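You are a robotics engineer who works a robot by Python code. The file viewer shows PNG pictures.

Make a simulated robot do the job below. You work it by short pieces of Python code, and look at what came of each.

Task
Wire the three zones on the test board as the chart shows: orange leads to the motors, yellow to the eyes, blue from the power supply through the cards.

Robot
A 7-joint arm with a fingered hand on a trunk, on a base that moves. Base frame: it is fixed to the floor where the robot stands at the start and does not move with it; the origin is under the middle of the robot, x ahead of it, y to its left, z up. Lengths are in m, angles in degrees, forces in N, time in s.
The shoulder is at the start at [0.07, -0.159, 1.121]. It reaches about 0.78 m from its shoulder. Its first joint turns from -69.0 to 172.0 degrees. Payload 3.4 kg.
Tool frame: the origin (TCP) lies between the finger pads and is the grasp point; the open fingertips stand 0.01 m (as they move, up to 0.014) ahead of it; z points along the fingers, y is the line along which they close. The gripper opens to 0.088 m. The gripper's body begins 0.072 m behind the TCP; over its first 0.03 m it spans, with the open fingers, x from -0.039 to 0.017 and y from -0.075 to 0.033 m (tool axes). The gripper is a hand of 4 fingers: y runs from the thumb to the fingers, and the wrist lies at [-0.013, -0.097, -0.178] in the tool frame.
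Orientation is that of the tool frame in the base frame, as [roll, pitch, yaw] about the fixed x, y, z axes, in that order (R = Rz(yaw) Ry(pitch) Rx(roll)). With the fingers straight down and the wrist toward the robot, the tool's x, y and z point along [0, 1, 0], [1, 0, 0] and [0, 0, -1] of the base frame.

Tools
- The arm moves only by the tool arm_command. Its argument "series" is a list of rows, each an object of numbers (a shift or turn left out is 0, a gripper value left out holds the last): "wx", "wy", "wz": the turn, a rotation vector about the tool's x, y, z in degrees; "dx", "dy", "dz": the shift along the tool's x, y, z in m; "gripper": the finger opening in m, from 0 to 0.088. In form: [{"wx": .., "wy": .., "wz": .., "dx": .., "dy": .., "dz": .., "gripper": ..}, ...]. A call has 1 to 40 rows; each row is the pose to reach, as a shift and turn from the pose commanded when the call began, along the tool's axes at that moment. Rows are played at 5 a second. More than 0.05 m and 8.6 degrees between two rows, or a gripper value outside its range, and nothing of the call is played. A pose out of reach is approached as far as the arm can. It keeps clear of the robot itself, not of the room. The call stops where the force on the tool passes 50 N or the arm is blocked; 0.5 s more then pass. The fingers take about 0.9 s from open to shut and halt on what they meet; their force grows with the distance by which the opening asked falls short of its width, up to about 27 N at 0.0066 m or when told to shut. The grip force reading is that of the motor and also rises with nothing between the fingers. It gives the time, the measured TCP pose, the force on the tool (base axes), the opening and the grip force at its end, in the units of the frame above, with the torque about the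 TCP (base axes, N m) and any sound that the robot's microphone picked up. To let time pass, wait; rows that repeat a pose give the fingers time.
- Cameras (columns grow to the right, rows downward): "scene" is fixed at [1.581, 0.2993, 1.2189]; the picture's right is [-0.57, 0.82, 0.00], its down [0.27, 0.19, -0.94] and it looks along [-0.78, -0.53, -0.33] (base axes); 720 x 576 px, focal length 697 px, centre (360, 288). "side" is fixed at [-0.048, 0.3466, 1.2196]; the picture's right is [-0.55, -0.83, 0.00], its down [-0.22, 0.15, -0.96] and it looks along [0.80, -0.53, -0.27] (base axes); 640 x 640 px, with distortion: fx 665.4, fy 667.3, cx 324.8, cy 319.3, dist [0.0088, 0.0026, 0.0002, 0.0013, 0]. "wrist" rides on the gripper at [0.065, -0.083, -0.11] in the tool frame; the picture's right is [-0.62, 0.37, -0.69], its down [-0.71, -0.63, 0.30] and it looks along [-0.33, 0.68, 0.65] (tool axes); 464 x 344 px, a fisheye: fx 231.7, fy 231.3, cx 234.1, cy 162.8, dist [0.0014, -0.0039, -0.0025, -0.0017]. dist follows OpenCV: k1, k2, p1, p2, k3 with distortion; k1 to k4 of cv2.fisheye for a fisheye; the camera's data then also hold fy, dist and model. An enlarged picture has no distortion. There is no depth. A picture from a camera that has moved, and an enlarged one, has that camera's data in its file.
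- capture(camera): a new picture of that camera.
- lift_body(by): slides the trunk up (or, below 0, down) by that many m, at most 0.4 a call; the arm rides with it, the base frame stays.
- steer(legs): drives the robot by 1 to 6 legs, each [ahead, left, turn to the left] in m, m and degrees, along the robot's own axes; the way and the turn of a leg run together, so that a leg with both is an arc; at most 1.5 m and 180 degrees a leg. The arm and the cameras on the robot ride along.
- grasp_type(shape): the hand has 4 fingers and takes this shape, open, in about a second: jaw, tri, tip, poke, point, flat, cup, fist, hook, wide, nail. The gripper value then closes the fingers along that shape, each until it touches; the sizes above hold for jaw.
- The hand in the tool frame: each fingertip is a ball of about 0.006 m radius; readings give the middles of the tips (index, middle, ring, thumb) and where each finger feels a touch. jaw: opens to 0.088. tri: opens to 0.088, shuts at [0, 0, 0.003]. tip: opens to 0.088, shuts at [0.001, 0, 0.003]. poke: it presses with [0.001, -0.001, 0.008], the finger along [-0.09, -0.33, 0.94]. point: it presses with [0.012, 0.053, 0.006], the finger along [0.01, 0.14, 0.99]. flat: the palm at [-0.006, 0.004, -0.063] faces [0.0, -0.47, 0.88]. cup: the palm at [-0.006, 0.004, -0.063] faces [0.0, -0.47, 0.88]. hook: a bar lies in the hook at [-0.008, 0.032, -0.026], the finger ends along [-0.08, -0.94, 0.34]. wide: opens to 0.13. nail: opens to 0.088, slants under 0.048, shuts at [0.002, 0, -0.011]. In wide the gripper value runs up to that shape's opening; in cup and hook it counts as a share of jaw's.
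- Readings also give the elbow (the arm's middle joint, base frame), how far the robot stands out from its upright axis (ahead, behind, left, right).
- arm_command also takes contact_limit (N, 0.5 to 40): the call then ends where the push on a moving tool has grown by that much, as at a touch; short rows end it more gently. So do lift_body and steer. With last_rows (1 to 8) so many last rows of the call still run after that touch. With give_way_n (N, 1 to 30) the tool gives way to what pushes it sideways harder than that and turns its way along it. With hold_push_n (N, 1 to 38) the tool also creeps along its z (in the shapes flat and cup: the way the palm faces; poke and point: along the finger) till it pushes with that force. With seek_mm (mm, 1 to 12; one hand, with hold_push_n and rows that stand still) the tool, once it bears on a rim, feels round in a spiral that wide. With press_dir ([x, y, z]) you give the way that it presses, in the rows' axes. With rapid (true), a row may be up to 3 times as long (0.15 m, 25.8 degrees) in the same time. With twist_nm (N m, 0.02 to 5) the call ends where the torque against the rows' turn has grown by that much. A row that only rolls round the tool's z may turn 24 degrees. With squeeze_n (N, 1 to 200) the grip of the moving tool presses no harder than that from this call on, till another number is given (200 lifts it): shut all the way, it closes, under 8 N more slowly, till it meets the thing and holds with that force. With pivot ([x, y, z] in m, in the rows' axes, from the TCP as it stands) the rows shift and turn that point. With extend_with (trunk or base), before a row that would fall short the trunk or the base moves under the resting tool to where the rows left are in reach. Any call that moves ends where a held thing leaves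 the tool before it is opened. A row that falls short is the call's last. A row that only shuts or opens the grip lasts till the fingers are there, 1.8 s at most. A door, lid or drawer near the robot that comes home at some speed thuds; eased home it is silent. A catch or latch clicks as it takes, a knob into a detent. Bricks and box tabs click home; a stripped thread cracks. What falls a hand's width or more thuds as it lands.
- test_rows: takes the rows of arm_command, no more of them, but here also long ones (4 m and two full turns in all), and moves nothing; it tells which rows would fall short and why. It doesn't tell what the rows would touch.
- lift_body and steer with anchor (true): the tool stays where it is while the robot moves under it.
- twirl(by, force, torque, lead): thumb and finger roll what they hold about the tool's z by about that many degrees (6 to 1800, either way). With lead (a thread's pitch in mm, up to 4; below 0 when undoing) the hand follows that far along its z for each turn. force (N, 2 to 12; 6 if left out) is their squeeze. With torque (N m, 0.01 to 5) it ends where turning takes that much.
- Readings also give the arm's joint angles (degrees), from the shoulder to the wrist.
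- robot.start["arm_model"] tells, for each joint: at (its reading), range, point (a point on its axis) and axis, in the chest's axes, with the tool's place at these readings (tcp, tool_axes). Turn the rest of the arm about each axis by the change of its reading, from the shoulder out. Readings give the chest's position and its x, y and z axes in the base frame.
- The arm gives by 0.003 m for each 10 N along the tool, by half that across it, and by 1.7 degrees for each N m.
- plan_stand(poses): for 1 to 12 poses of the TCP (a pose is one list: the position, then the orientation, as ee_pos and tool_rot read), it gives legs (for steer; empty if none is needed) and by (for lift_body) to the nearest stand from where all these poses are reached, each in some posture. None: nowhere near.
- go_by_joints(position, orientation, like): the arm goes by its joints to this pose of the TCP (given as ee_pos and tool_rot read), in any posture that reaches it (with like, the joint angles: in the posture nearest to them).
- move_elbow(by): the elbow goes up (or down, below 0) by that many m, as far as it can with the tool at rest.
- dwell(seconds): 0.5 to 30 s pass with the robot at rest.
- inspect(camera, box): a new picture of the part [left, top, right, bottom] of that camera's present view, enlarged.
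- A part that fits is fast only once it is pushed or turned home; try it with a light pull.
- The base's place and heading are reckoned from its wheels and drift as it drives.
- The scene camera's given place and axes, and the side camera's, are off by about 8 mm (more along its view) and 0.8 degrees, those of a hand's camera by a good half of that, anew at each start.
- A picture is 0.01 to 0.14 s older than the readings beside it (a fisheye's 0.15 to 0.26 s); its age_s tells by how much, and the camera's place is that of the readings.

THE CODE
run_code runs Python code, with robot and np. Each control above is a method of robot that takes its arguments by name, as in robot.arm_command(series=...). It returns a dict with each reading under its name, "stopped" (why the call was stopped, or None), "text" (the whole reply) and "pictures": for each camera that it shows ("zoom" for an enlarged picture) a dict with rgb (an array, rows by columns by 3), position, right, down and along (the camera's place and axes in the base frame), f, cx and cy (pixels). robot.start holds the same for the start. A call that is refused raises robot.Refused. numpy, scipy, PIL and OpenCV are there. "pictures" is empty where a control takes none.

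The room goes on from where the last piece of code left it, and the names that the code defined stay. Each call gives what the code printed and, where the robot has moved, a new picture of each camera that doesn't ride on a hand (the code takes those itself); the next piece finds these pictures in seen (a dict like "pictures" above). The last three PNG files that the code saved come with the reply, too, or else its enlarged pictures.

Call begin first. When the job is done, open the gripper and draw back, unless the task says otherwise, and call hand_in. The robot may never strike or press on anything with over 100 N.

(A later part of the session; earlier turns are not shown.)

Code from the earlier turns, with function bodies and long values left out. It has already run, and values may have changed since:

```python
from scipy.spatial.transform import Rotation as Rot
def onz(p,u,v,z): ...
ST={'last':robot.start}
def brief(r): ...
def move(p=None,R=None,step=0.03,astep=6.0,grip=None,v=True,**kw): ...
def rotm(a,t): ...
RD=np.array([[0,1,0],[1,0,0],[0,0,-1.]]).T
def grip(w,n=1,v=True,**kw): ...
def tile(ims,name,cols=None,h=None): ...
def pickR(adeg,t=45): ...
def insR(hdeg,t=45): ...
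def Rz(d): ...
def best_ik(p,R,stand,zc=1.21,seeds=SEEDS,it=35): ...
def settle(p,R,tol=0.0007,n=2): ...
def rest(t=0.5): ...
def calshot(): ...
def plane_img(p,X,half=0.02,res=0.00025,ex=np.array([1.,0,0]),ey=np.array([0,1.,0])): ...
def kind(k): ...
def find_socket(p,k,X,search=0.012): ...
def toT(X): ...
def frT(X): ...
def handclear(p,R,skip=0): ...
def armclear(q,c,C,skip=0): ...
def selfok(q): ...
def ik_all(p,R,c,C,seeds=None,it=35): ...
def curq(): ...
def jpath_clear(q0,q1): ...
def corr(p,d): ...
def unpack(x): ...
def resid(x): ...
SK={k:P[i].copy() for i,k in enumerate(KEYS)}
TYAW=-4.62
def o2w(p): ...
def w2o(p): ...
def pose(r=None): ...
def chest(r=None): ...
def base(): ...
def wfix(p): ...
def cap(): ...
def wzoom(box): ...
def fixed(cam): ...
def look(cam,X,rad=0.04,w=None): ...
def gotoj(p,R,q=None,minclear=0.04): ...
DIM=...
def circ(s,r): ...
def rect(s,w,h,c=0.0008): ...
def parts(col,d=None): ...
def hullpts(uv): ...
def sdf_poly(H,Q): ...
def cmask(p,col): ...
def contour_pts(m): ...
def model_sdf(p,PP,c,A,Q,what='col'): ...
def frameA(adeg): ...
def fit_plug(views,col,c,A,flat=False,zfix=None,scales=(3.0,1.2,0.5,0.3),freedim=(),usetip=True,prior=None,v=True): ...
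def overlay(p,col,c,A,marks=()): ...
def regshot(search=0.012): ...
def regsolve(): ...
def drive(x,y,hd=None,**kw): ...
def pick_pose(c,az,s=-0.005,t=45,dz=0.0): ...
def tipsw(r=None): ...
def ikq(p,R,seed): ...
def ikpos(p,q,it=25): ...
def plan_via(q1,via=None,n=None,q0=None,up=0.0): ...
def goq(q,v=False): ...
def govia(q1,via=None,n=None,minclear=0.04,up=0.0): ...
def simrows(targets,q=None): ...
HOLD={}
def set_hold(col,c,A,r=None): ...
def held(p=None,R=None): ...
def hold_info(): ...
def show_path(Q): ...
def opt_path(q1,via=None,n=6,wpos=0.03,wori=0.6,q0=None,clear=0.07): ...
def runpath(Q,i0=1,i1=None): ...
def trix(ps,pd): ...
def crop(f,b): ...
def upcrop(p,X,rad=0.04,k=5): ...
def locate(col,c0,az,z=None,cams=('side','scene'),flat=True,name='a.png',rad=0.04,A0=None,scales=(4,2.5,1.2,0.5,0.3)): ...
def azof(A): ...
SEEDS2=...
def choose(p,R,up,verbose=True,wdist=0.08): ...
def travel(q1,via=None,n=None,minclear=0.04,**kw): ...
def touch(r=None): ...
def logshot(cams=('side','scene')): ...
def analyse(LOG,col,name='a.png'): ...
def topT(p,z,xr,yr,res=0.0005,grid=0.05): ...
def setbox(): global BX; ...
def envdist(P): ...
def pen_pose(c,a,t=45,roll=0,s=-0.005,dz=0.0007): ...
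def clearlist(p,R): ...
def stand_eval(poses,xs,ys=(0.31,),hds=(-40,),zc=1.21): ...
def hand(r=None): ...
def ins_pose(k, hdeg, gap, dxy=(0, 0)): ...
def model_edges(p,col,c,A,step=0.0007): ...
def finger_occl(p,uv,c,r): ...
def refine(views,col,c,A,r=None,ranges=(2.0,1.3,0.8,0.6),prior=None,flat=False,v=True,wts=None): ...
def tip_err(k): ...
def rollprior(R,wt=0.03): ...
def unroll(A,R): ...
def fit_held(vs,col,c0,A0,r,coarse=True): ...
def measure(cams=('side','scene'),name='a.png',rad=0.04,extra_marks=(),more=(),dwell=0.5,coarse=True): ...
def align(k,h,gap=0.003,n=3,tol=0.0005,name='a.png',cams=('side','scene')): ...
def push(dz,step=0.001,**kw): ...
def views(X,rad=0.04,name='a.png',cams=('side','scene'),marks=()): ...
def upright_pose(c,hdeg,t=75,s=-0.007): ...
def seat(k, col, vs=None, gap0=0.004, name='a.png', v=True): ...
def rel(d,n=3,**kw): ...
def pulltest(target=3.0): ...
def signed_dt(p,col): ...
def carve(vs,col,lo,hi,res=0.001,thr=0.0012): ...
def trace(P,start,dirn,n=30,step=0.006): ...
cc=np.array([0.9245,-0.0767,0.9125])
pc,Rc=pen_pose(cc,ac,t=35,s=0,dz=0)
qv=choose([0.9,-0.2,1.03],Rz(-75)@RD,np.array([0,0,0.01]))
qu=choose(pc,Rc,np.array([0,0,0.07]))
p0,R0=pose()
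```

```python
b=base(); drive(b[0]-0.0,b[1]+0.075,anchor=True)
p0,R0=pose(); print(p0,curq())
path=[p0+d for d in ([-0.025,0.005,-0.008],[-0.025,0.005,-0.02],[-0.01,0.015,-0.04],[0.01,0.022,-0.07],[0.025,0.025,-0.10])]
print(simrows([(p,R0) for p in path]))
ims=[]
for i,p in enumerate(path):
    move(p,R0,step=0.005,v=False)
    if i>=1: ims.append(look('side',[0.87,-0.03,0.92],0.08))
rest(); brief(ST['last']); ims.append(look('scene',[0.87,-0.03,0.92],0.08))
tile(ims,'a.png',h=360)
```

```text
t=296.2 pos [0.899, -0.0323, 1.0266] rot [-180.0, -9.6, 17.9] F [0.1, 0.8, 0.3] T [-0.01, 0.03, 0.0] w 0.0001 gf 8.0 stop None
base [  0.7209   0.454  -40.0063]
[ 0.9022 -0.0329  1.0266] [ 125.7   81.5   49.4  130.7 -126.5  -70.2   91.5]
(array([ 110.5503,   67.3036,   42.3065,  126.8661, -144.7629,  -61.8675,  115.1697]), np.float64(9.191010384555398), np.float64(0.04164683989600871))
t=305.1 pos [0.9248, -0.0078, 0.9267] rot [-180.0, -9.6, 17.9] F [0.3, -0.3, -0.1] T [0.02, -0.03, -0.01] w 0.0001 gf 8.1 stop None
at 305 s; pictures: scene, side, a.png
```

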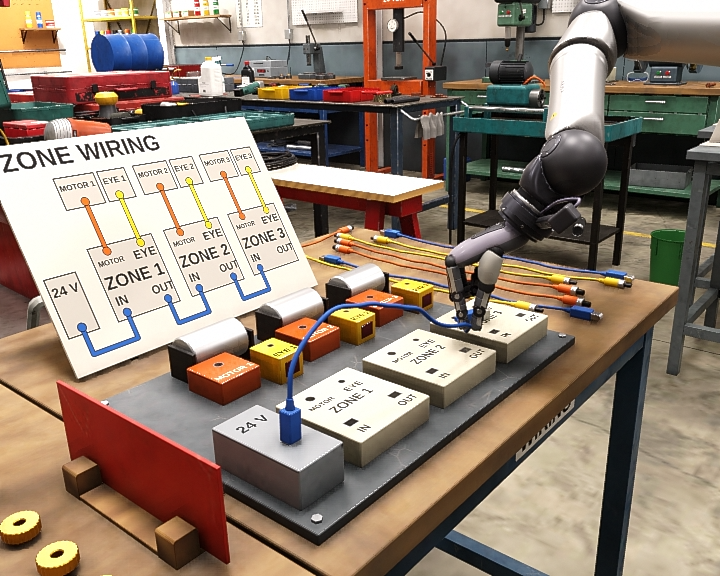

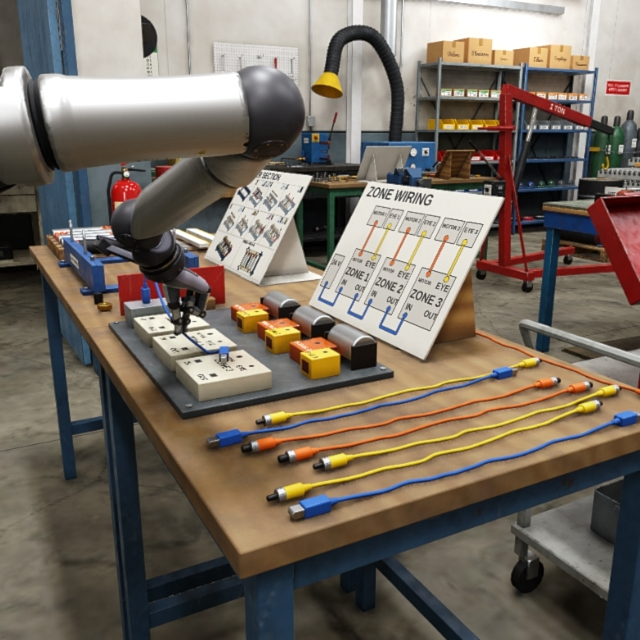

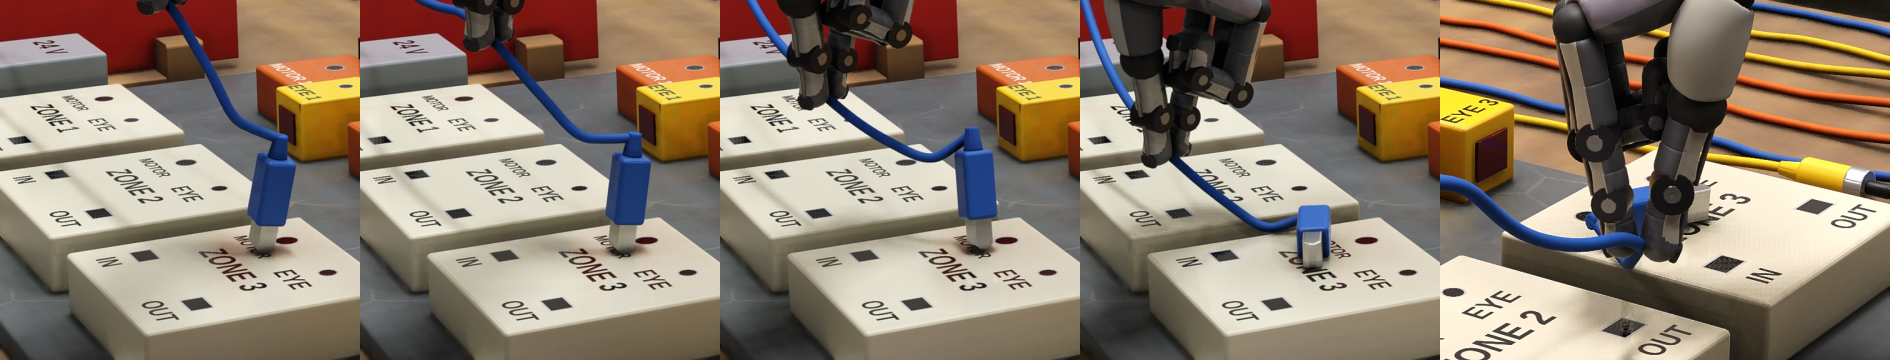

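```python
p0,R0=pose(); move(p0+[0,0,-0.012],step=0.004,v=False)
grip(0.02,n=2,v=False); move(p0+[0,0,0.02],step=0.01,v=False); move(p0+[0,-0.05,0.10],v=False); 
print(regshot()); regsolve()
vs=views([0.86,-0.04,0.9],0.06,cams=('wrist','side','scene'))
```

```text
11
reg n=11 yaw 0.13 shift [-1.3372 -2.49  ] med res 0.13
at 311 s; pictures: scene, side, a.png
```

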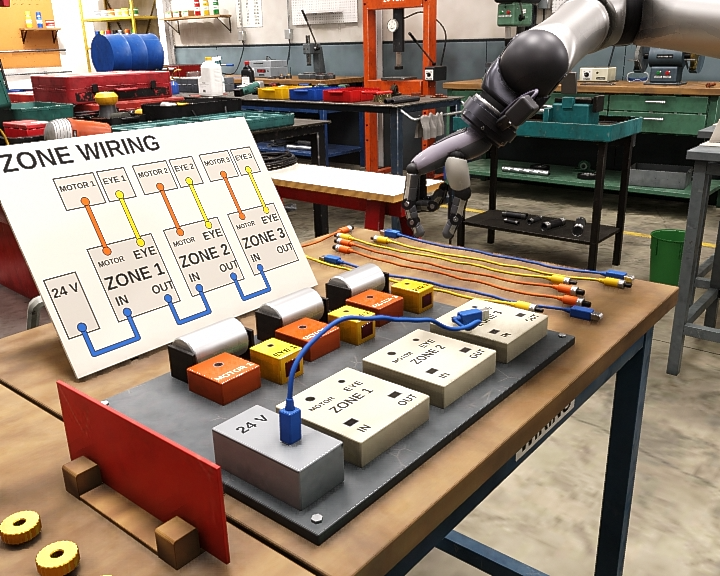

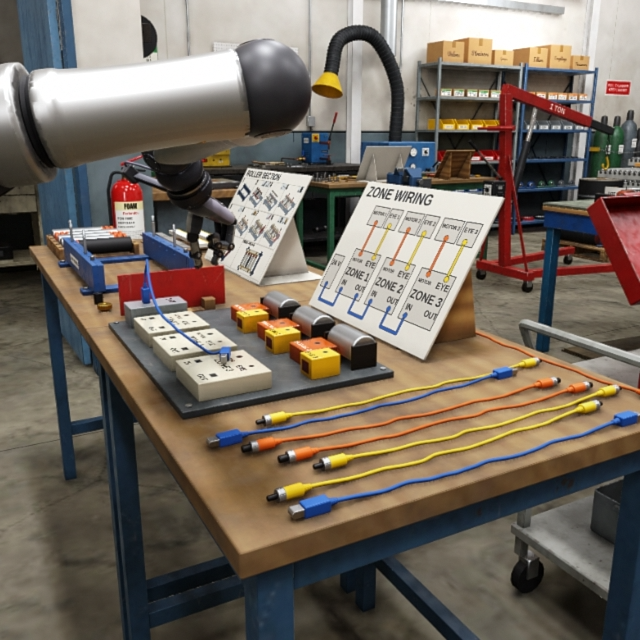

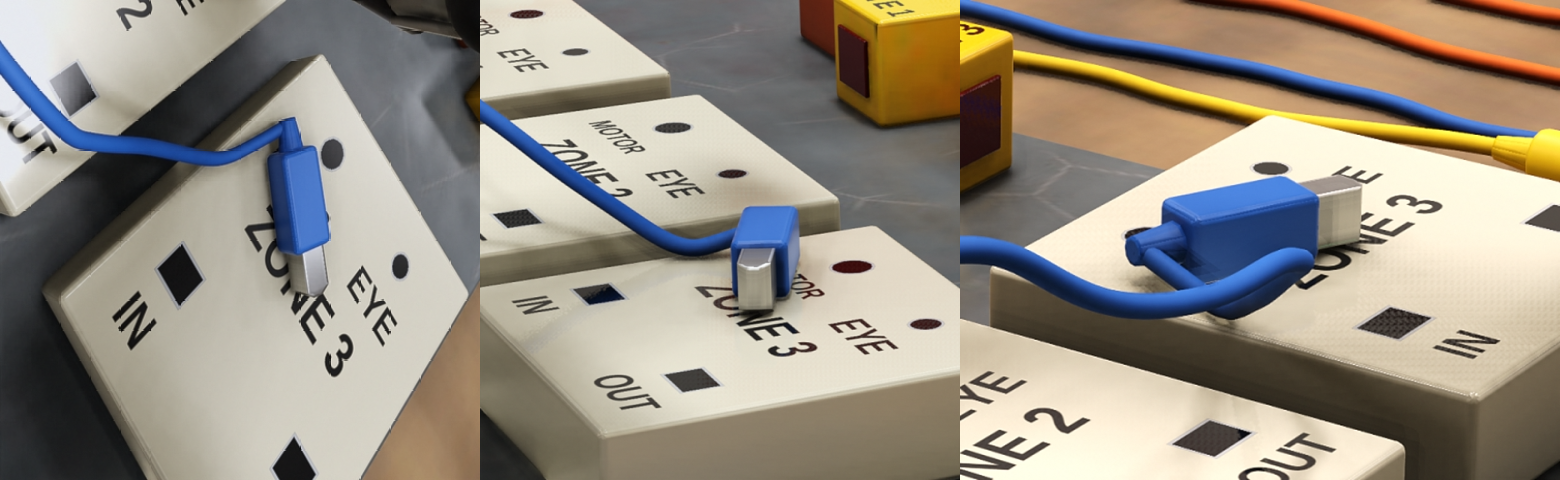

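```python
def init_from(p,tail,tip,z,scale=1.0):
    a=onz(p,tail[0]*scale,tail[1]*scale,z); b=onz(p,tip[0]*scale,tip[1]*scale,z); d=b-a
    return a+d/np.linalg.norm(d)*0.025,np.degrees(np.arctan2(d[1],d[0]))
def fit_lying(vs,col,c0,az,side=False,flat=True,name='a.png',A0=None):
    A=frameA(az) if A0 is None else A0
    if side: A=A@rotm(np.array([1.,0,0]),np.pi/2)
    c1,A1=fit_plug(vs,col,c0,A,flat=flat,scales=(4,2.5,1.2,0.5),v=False)
    res=[]
    for cs,As in ((c1,A1),(c0,A)):
        c,Ax=refine(vs,col,cs,As,None,flat=flat,v=False); res.append((ST['score'],c,Ax))
    _,c,A=max(res,key=lambda x:x[0])
    c,A=refine(vs,col,c,A,None,flat=flat,ranges=(0.8,0.6))
    if name: tile([overlay(p,col,c,A) for p in vs],name,h=400)
    return c,A
c0,az=init_from(vs[0],(290,120),(312,292),0.8977,464/480); print(c0,az)
cP,AP=fit_lying(vs,'B',c0,az,side=True)
pp,Rp=pen_pose(cP,AP[:,0],45,s=-0.003); print(clearlist(pp,Rp))
qu=choose(pp,Rp,np.array([0,0,0.08]))
c,C=chest()
for t in (45,75):
    print(t,[(int(m),q.round(0)) for m,q in ik_all(SK['1IN']+[0,0,0.02],insR(TYAW,t),c,C,SEEDS2)][:4])
```

```text
[ 0.8498 -0.0488  0.8977] 148.55470458395524
refine c [ 0.8515 -0.0484  0.898 ] a [-0.8642  0.5032  0.    ] az 149.8 baz -120.2 ['215/282', '122/174', '119/177']
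[ 2.  2. 11. 25. 49. 11. 22. 31. 33. 47. 31. 45. 67. 52. 62. 95. 22. 54.]
  cand 22 32 27 [106.  12.  11.  74. -61. -82.  98.]
  cand 0 25 19 [103.  20.  23.  74. 108.  90. -79.]
45 [(51, array([ 81.,  37.,  68.,  92.,  16.,  60., -17.])), (51, array([90., 33., 54., 92., 20., 57., -7.])), (25, array([111.,   3.,  13.,  92.,  28.,  42.,  34.])), (51, array([ 83.,  37.,  64.,  92.,  17.,  59., -15.]))]
75 [(45, array([ 93.,  23.,  59.,  77.,  56.,  67., -49.])), (42, array([ 98.,  19.,  50.,  77.,  62.,  62., -46.])), (26, array([110.,   3.,  23.,  77., -97., -44., 141.])), (46, array([ 90.,  24.,  63.,  77.,  54.,  69., -51.]))]
at 311 s; pictures: a.png
```

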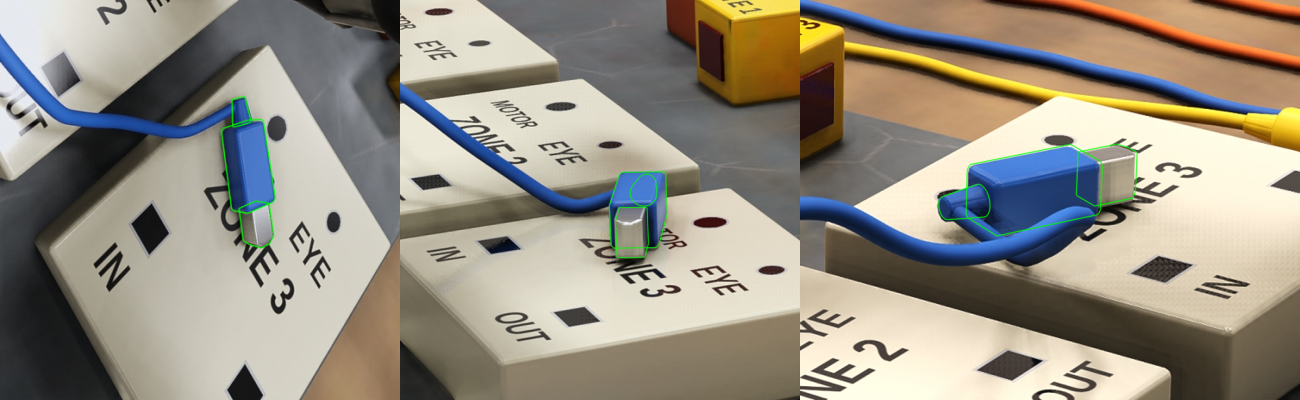

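```python
def approach(pp,Rp,seed,up=(0,0,0.08),via=None,n=None,**kw):
    q=ikq(pp,Rp,seed); qu,mm,cl=simrows([(pp+np.array(up),Rp)],q); print('  target',q.round(0),'margin',int(mm))
    return travel(qu,via=via,n=n,**kw)
def recheck(col,c,A,cams=('wrist','side','scene'),flat=True,name='a.png'):
    rest(); vs=views(c+[0,0,0.008],0.045,cams=cams,name=None); r=ST['last']
    res=[]
    c1,A1=fit_plug(vs,col,c,A,flat=flat,scales=(3,1.2,0.5),v=False)
    for cs,As in ((c1,A1),(c,A)):
        c2,A2=refine(vs,col,cs,As,r,flat=flat,v=False); res.append((ST['score'],c2,A2))
    _,c2,A2=max(res,key=lambda x:x[0]); c2,A2=refine(vs,col,c2,A2,r,flat=flat,ranges=(0.7,))
    cw=c2
    if 'wrist' in cams:
        z=c2[2]; cw,Aw=refine(vs[:1],col,c2,A2,r,flat=True,ranges=(2.0,1.2,0.7),prior=lambda cc,AA:np.r_[np.full(30,(cc[2]-z)*300),np.full(10,(cc-c2)@(c2-vs[0]['position'])/0.15*100)],v=False)
    print('moved mm',((c2-c)*1000).round(1),'wrist offset',((cw-c2)*1000).round(1))
    if name: tile([overlay(p,col,c2,A2,tipsw()[[0,3]]) for p in vs],name,h=440)
    return c2,A2,cw
approach(pp,Rp,[103,20,23,74,108,90,-79],up=(0,0,0.11),via=[[0.9,-0.06,1.07]],n=8)
grip(0.026,v=False)
move(pp+[0,0,0.05],Rp,step=0.02,v=False); move(pp+[0,0,0.016],Rp,step=0.008,v=False); settle(pp+[0,0,0.016],Rp)
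cP,AP,cw=recheck('B',cP,AP)
```

```text
target [104.  18.  20.  74. 111.  88. -79.] margin 19
path cost 23.0 clear 0.112 self 0.047
t=321.4 pos [0.8538, -0.0461, 1.0118] rot [179.9, 44.9, -30.5] F [0.1, 0.7, -0.5] T [-0.02, -0.01, 0.04] w 0.0206 gf 0.0 stop None
  q [121.7, 21.4, 20.1, 84.9, 112.2, 96.5, -82.5]
refine c [ 0.8523 -0.0486  0.8978] a [-0.8596  0.5109  0.    ] az 149.3 baz -120.7 ['69/99', '167/179', '108/139']
moved mm [ 0.8 -0.2 -0.2] wrist offset [ 0.7 -0.7  0.1]
at 326 s; pictures: scene, side, a.png
```

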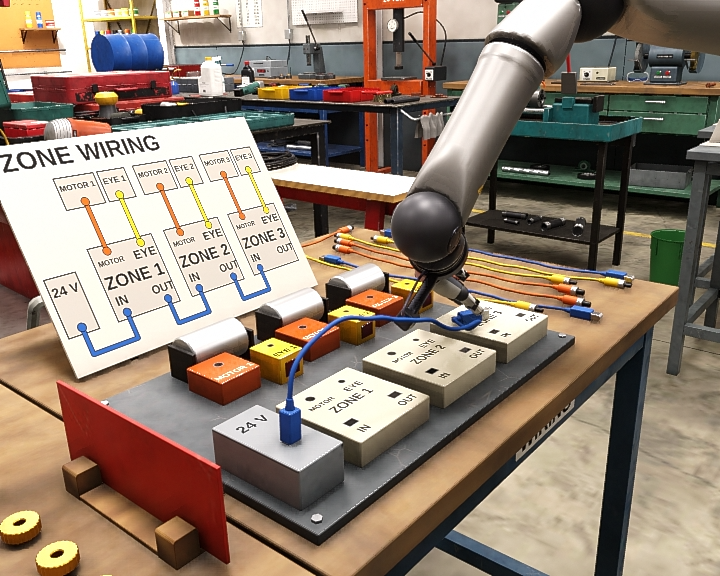

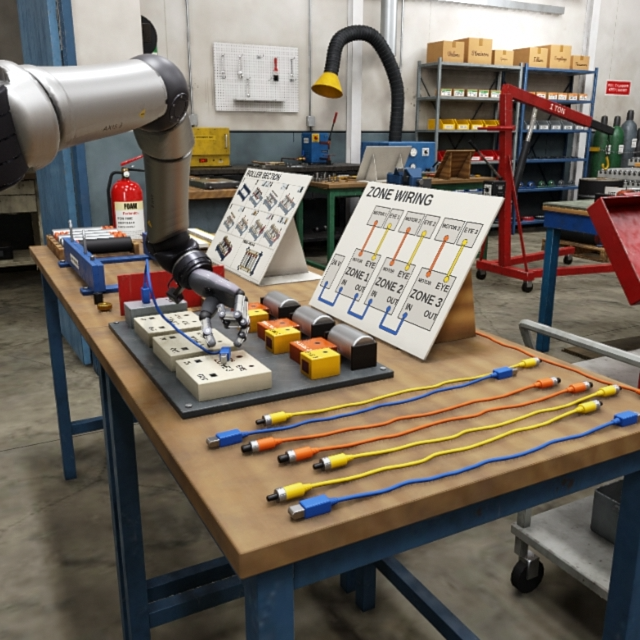

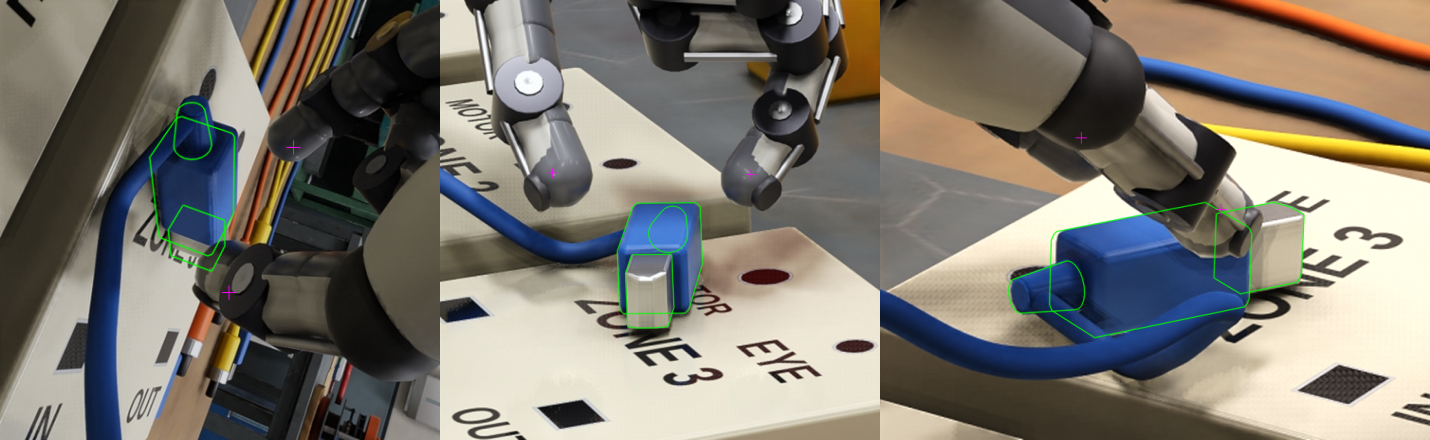

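```python
def pinch(col,c,A,cw=None,t=45,s=-0.004,sq=14,dz=0.0007,roll=0):
    cw=c if cw is None else cw
    pp,Rp=pen_pose(cw,A[:,0],t,roll=roll,s=s,dz=dz)
    move(pp+[0,0,0.008],Rp,step=0.006,v=False); settle(pp+[0,0,0.008],Rp,n=1)
    r=move(pp,Rp,step=0.002,contact_limit=3,v=False); e=pose()[0]-pp; print('at pinch: err mm',(e*1000).round(1),'F',r['contact_force'],r['stopped'] and 'stopped',touch())
    if e[2]>0.0012 and not r['stopped'] and not touch(): rel([0,0,-e[2]*0.8],n=1)
    r=grip(0.0,n=3,squeeze_n=sq,v=False); hand()
    set_hold(col,cw,A); hold_info()
    return pp,Rp
pp,Rp=pinch('B',cP,AP,cw,s=-0.003)
move(pp+[0,0,0.015],step=0.006,v=False); move(pp+[0.02,0,0.08],step=0.02,v=False)
measure()
pi_,Ri=ins_pose('1IN',TYAW,0.0)
q=ikq(pi_,Ri,[83,37,64,92,17,59,-15]); qu,mm,cl=simrows([(pi_+[0,0.03,0.06],Ri)],q); print(q,qu,mm)
Q,cl,so=opt_path(qu,via=[[0.96,0.02,1.05],[1.08,0.14,1.02],[1.13,0.14,1.0]],n=7); show_path(Q)
```

```text
at pinch: err mm [-1.2 -1.2 -0.1] F [1.2, -0.5, -0.2] None []
   w 0.0122 gf 6.2 idx [ 1.2 10.7  2.7] thb [ -0.1 -11.9   1.7] ['touch: [[0.0009, 0.0061, 0.0025], -, -, [0.0005, -0.0075, 0.0026]]']
in hand c [-1.4 -1.9  4.6] tilt 44.9 skew 0.4 b [-0.706  0.006 -0.708]
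refine c [ 0.8736 -0.0488  0.9789] a [-0.8483  0.5291 -0.0221] az 148.0 baz 125.6 ['107/115', '122/147']
in hand c [-1.2 -2.3  4.3] tilt 46.3 skew -0.7 b [-0.723 -0.003 -0.691]
   w 0.0124 gf 6.7 idx [ 1.2 10.7  2.7] thb [ -0.1 -11.9   1.7] ['touch: [[0.0006, 0.0067, 0.0032], -, -, [-0.0001, -0.0078, 0.0012]]']
[ 88.4354  36.0644  59.4881  94.0123  20.2896  58.8524 -14.148 ] [ 95.7023  37.7243  61.8013 104.1155  27.1501  66.5364 -17.6238] 39.88445566268034
path cost 3.4 clear 0.070 self 0.164
[114.  19.  23.  76. 112.  97. -82.] [ 0.878 -0.051  0.981] a [-0.85  0.53 -0.02] y [-0.52 -0.86  0.01] elbow [0.82 0.06 1.3 ]
[120.  21.  34.  86. 108.  99. -71.] [ 0.924 -0.013  1.017] a [-0.86  0.47 -0.2 ] y [-0.47 -0.88 -0.01] elbow [0.8  0.06 1.33]
[122.  23.  46.  94. 103.  99. -60.] [0.972 0.028 1.045] a [-0.83  0.37 -0.41] y [-0.39 -0.92 -0.02] elbow [0.79 0.07 1.34]
[119.  22.  56. 101.  94.  94. -48.] [1.02  0.078 1.034] a [-0.75  0.26 -0.61] y [-0.27 -0.96 -0.06] elbow [0.8  0.06 1.33]
[113.  21.  63. 106.  82.  88. -38.] [1.071 0.126 1.021] a [-0.6   0.18 -0.78] y [-0.13 -0.99 -0.1 ] elbow [0.82 0.06 1.31]
[106.  21.  66. 106.  65.  79. -29.] [1.127 0.136 1.001] a [-0.38  0.15 -0.91] y [-0.03 -0.99 -0.13] elbow [0.83 0.06 1.28]
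[101.  30.  64. 106.  47.  74. -23.] [1.132 0.067 0.99 ] a [-0.19  0.1  -0.98] y [-0.07 -1.   -0.07] elbow [0.79 0.03 1.25]
[ 96.  38.  62. 104.  27.  67. -18.] [ 1.13  -0.003  0.983] a [ 0.  0. -1.] y [-0.08 -1.    0.01] elbow [0.76 0.02 1.23]
at 334 s; pictures: scene, side, a.png
```

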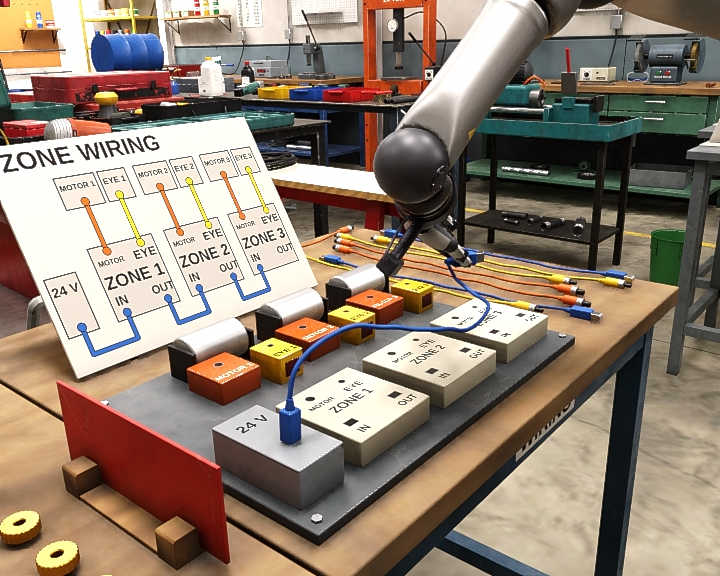

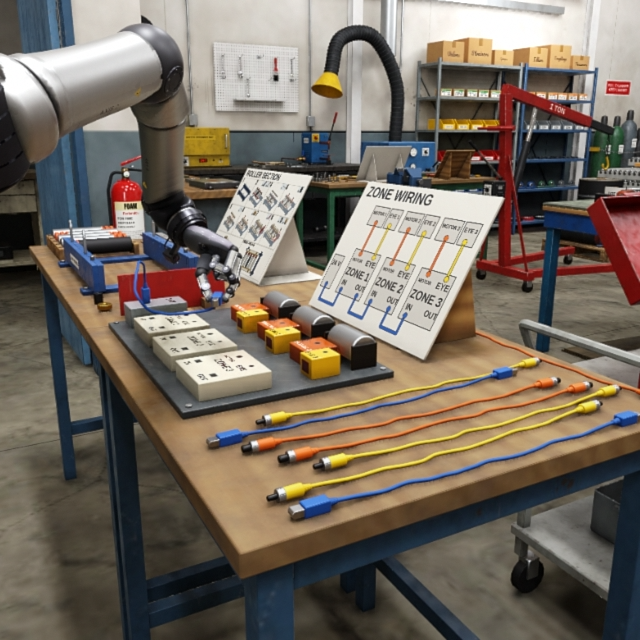

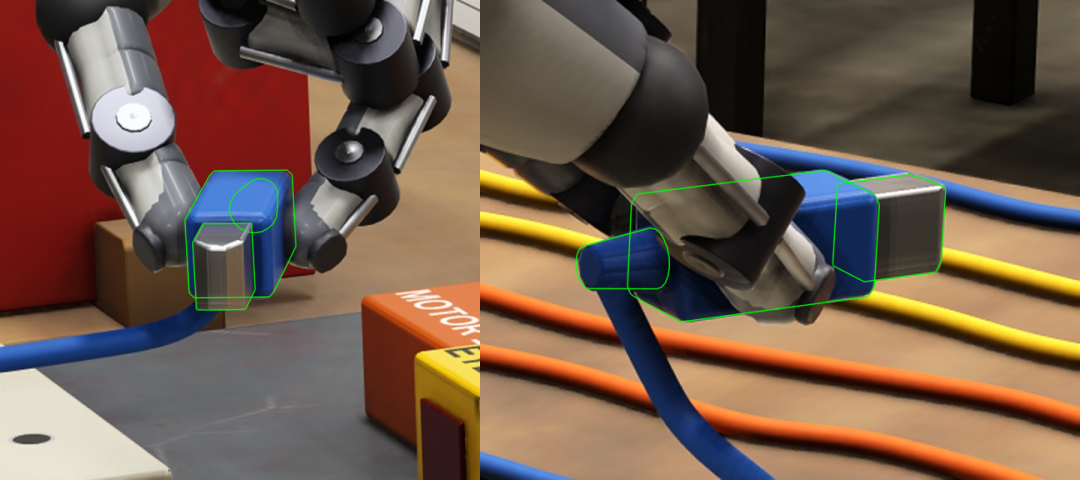

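```python
def firm(sq=14):
    for i in range(3):
        if ST['last']['gripper_force']>sq*0.8: break
        grip(0.0,n=3,squeeze_n=sq,v=False); hand()
firm()
runpath(Q); hand()
measure(more=[look('scene',SK['1IN']+[0,0.05,0.03],0.15)])
```

```text
w 0.0124 gf 6.4 idx [ 1.2 10.7  2.7] thb [ -0.1 -11.9   1.7] ['touch: [[0.0018, 0.0058, 0.0031], -, -, [-0.0002, -0.0074, 0.0027]]']
   w 0.0124 gf 6.2 idx [ 1.2 10.7  2.7] thb [ -0.1 -11.9   1.7] ['touch: [[0.0016, 0.0057, 0.0029], -, -, [-0.0001, -0.0077, 0.0015]]']
   w 0.0124 gf 6.8 idx [ 1.2 10.7  2.7] thb [ -0.1 -11.9   1.7] ['touch: [[0.0015, 0.0059, 0.0029], -, -, [0.0001, -0.0079, 0.0016]]']
t=343.6 pos [1.1292, -0.0006, 0.9842] rot [179.1, -43.8, -4.0] F [0.2, 1.1, 0.3] T [0.01, 0.0, 0.04] w 0.0096 gf 6.5 stop None
  q [97.5, 36.5, 59.5, 103.9, 28.1, 65.9, -15.9]
   w 0.0096 gf 6.5 idx [0.8 9.4 2.4] thb [ -0.1 -11.9   1.7] ['touch: [[-0.0003, 0.0069, 0.003], -, -, [-0.0004, -0.0077, 0.0025]]']
refine c [ 1.1327 -0.0037  0.978 ] a [-0.0305 -0.0125 -0.9995] az -157.7 baz 176.3 ['136/148', '140/158']
in hand c [-2.5 -0.8  6.2] tilt 44.6 skew 0.3 b [-0.702  0.014 -0.712]
   w 0.0086 gf 5.7 idx [ 0.  10.1  4. ] thb [ -0.1 -11.9   1.7] ['touch: [[0.0001, 0.0069, 0.0038], -, -, [-0.0005, -0.0068, 0.0025]]']
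at 344 s; pictures: scene, side, a.png
```

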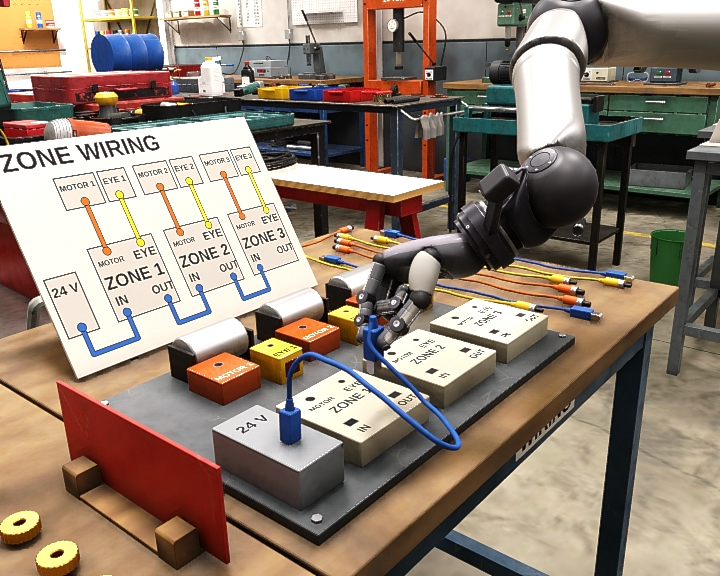

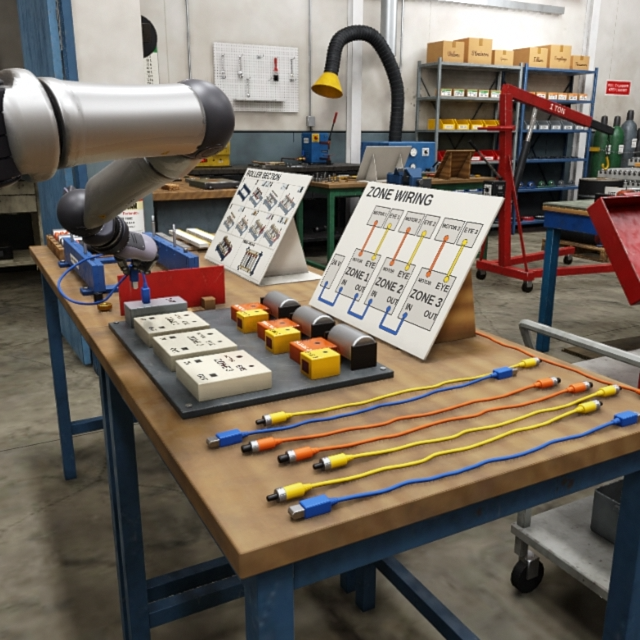

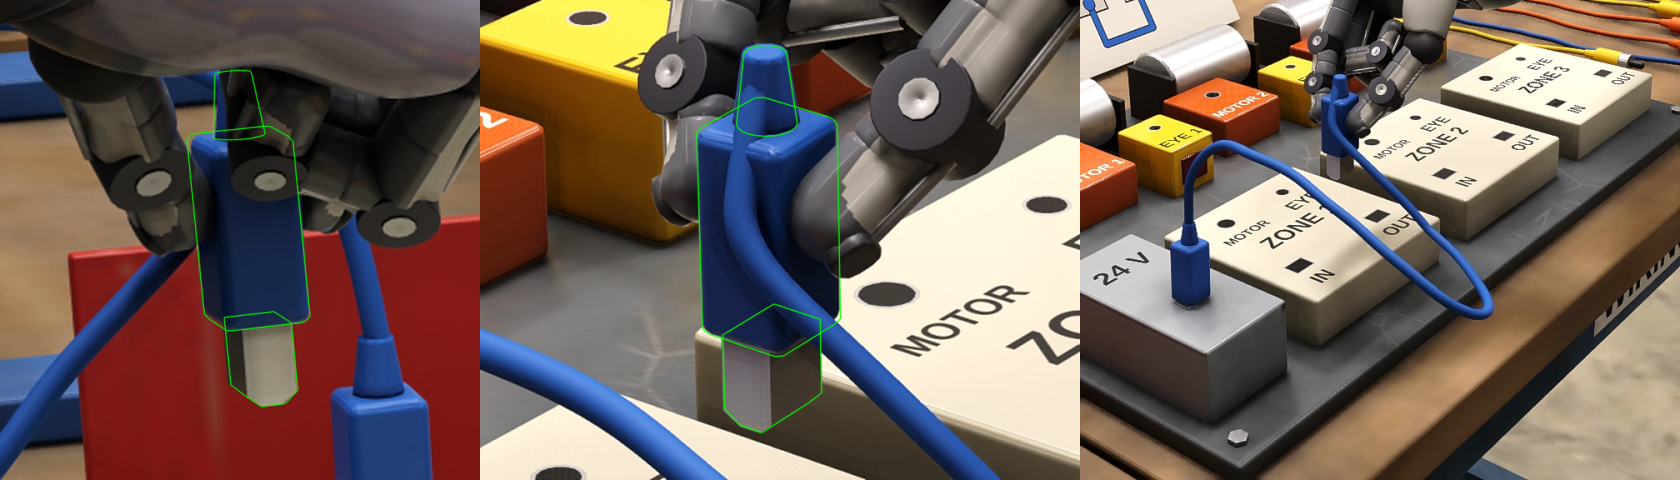

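```python
def align(k,h,gap=0.0035,n=5,tol=0.0006,name='b.png',cams=('side','scene'),first=True):
    for i in range(n):
        pi_,Ri=ins_pose(k,h,gap); p0,R0=pose()
        da=np.degrees(np.linalg.norm(Rot.from_matrix(R0.T@Ri).as_rotvec()))
        if i==0 and first or da>2.0: move(pi_,Ri,step=0.012,astep=3,v=False)
        else:
            c,A=held(); d=DIM[HOLD['col']]; t=c+A[:,0]*(d['L']+d['tl']); e=SK[k]+[0,0,gap]-t
            move(p0+e*[0.85,0.85,0.5],R0,v=False)
        with contextlib.redirect_stdout(io.StringIO()) as f_:
            measure(cams=cams,extra_marks=[SK[k]],name=name,coarse=(i==0))
        print(f_.getvalue().split('\n')[0][-28:],end=' '); e=tip_err(k); A=held()[1]
        if np.hypot(e[0],e[1])<tol and np.hypot(*A[:2,0])<np.radians(2.2) and e[2]>0.0005: hold_info(); hand(); return e
    return None
import contextlib,io
def start_in(k,e,depth=0.0075,lim=4.0):
    z0=pose()[0][2]; total=e[2]+depth
    r=push(total,step=0.0008,contact_limit=lim)
    d=z0-pose()[0][2]-e[2]; print('nominal depth mm %.1f'%(d*1000)); return d
pi_,Ri=ins_pose('1IN',TYAW,0.02); move(pi_,Ri,step=0.012,v=False)
e=align('1IN',TYAW)
if e is not None:
    d=start_in('1IN',e); seat('1IN','B',gap0=0.013-d+0.001)
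```

```text
175.2 ['137/144', '137/152'] tip-socket mm [0.9 0.2 4.8] lean deg [-0.4 -0.2] yaw err -0.2
175.2 ['126/136', '128/151'] tip-socket mm [-0.4  0.4  4.9] lean deg [-0.4 -0.1] yaw err -0.2
175.2 ['127/133', '126/151'] tip-socket mm [ 0.4 -0.2  3.9] lean deg [-0.3  0.1] yaw err -0.1
in hand c [-3.  -0.8  5.7] tilt 44.4 skew 0.1 b [-0.7    0.01  -0.714]
   w 0.0086 gf 6.9 idx [ 0.  10.1  4. ] thb [ -0.1 -11.9   1.7] ['touch: [[0.0003, 0.0075, 0.0042], -, -, [0.0004, -0.0066, 0.0034]]']
dz -11.0 F [-1.8, 2.4, -1.2] stop stopped in row 15: the force on the tool changed by as much as was asked; the commanded pose now lies on the row's line, as far along as the tool got
   w 0.0095 gf 14.1 idx [8.  8.  2.8] thb [  2.7 -12.9   2.2] ['touch: [[0.0082, 0.0052, 0.0027], -, -, [0.0019, -0.0087, 0.0025]]']
nominal depth mm 7.1
seat 1IN gap mm [-0.2  0.1  8.2] lean [-1.4 -1.1] score 170
at 353 s; pictures: scene, side, b.png, a.png
```

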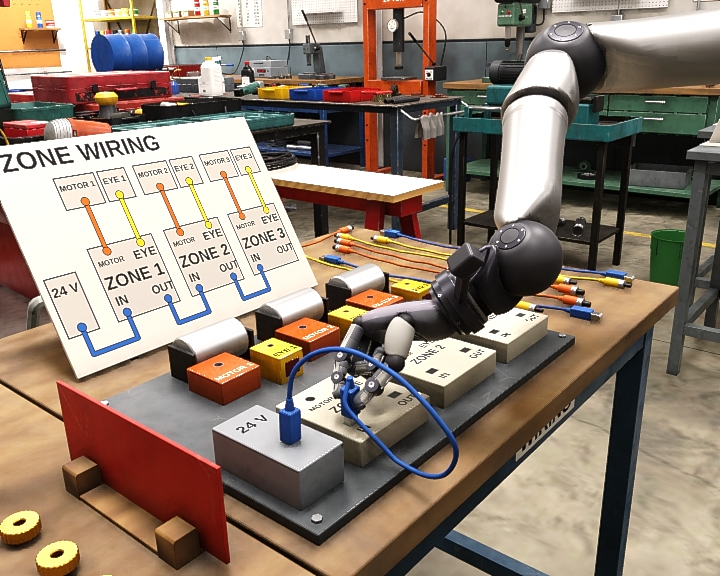

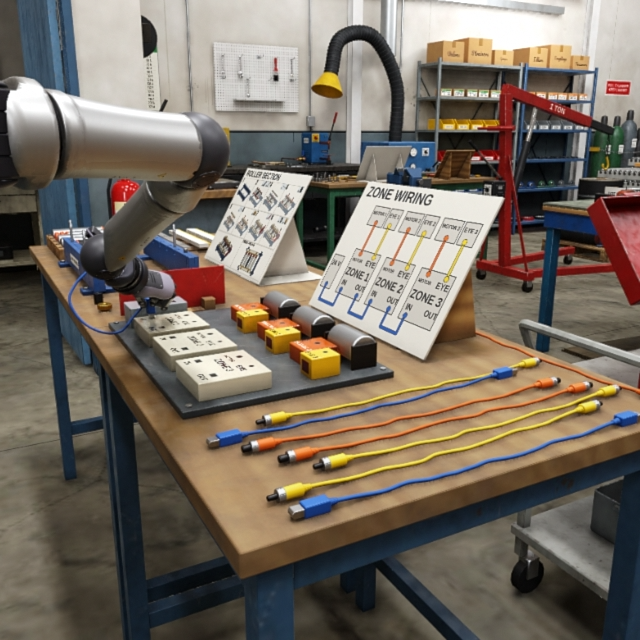

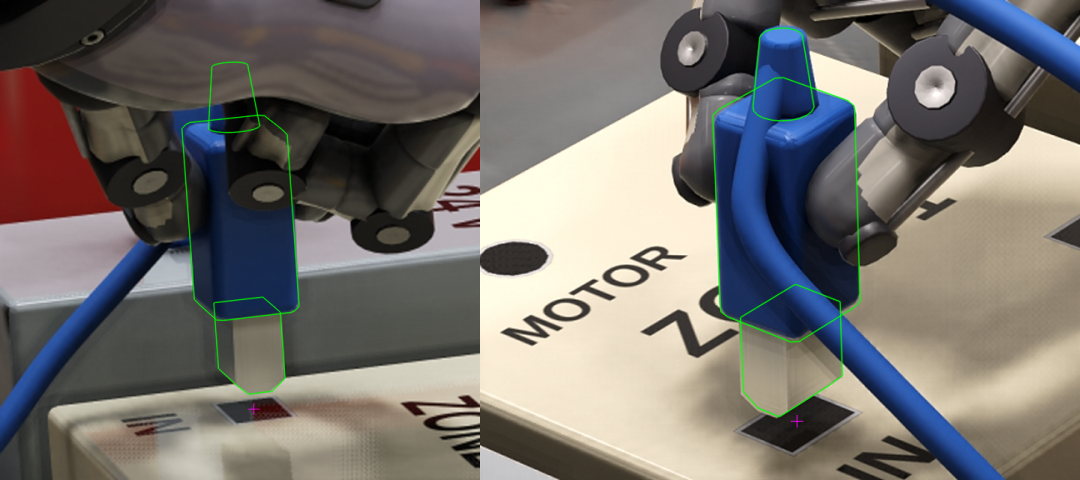

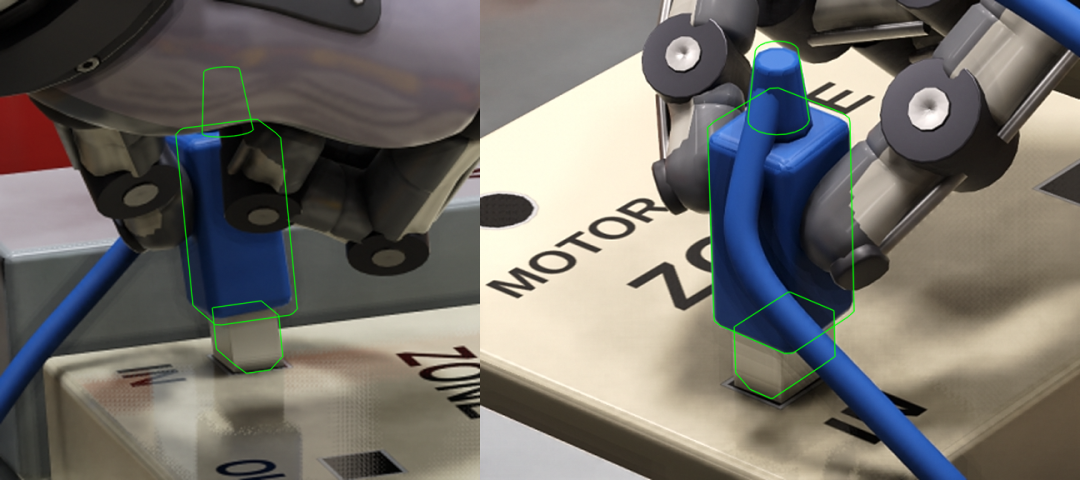

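```python
for i in range(2):
    r=rel([0,0,-0.002],n=3)
cS,AS,gap=seat('1IN','B',gap0=0.006)
```

```text
z 0.9171 F [0.09, -1.46, 2.83] gf 14.0 tips [[1.2, 10.0, 2.5], [1.9, -11.3, 2.2]] 
z 0.9175 F [-0.28, 0.27, 3.28] gf 13.9 tips [[3.5, 9.6, 2.9], [1.9, -11.3, 2.2]] 
seat 1IN gap mm [ 0.3 -0.1  9.1] lean [-0.5 -1.2] score 205
at 355 s; pictures: scene, side, a.png
```

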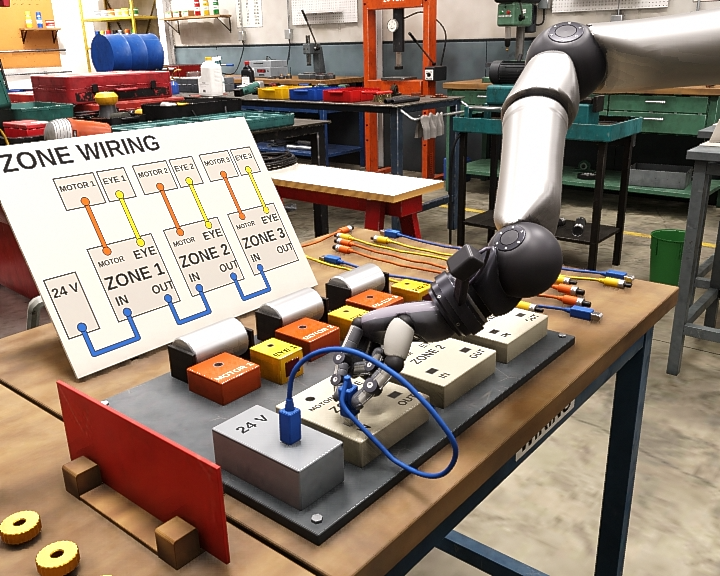

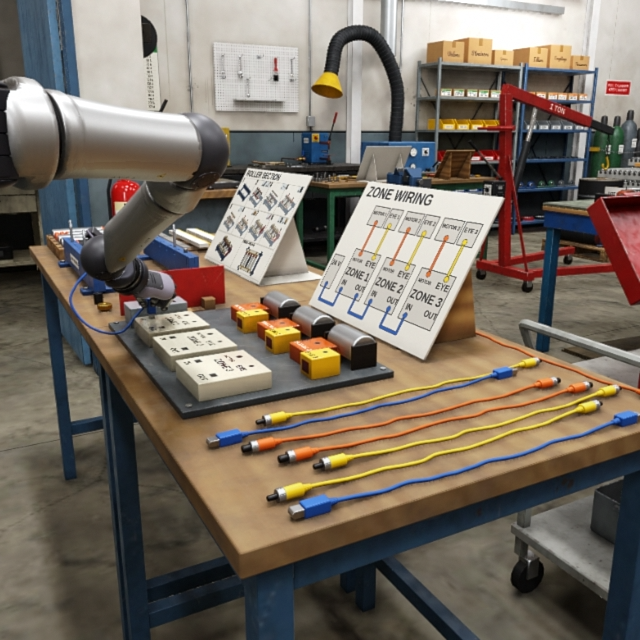

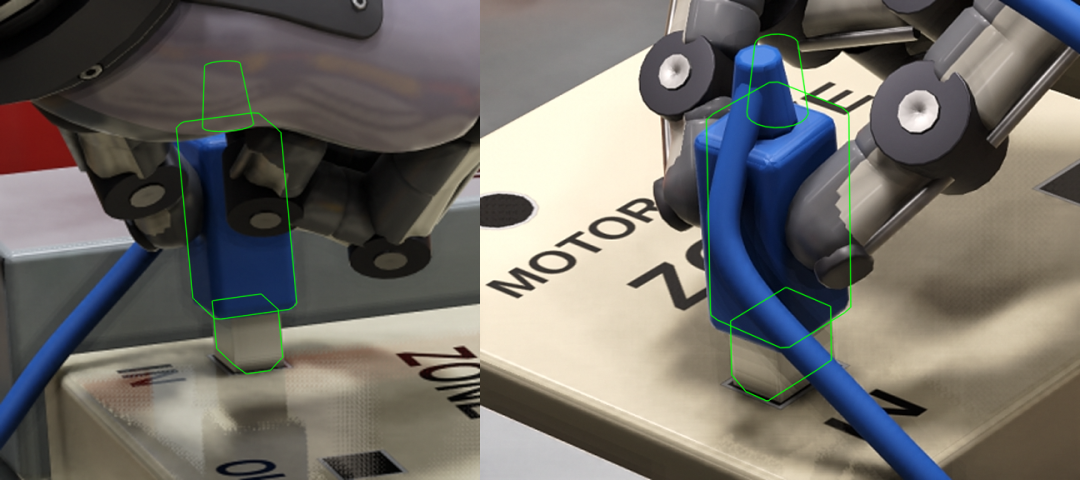

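```python
r=rel([-0.001,0,-0.002],n=3); r=rel([-0.0005,0,-0.002],n=3)
cS,AS,gap=seat('1IN','B',gap0=0.006)
```

```text
z 0.9149 F [-0.33, 0.06, 4.8] gf 14.0 tips [[3.5, 9.6, 2.9], [3.5, -10.6, 1.6]] 
z 0.9145 F [-0.16, 0.04, 4.25] gf 14.2 tips [[3.5, 9.6, 2.9], [3.5, -10.6, 1.6]] 
seat 1IN gap mm [-0.1  0.2  7.3] lean [-1.5 -0.6] score 194
at 358 s; pictures: scene, side, a.png
```

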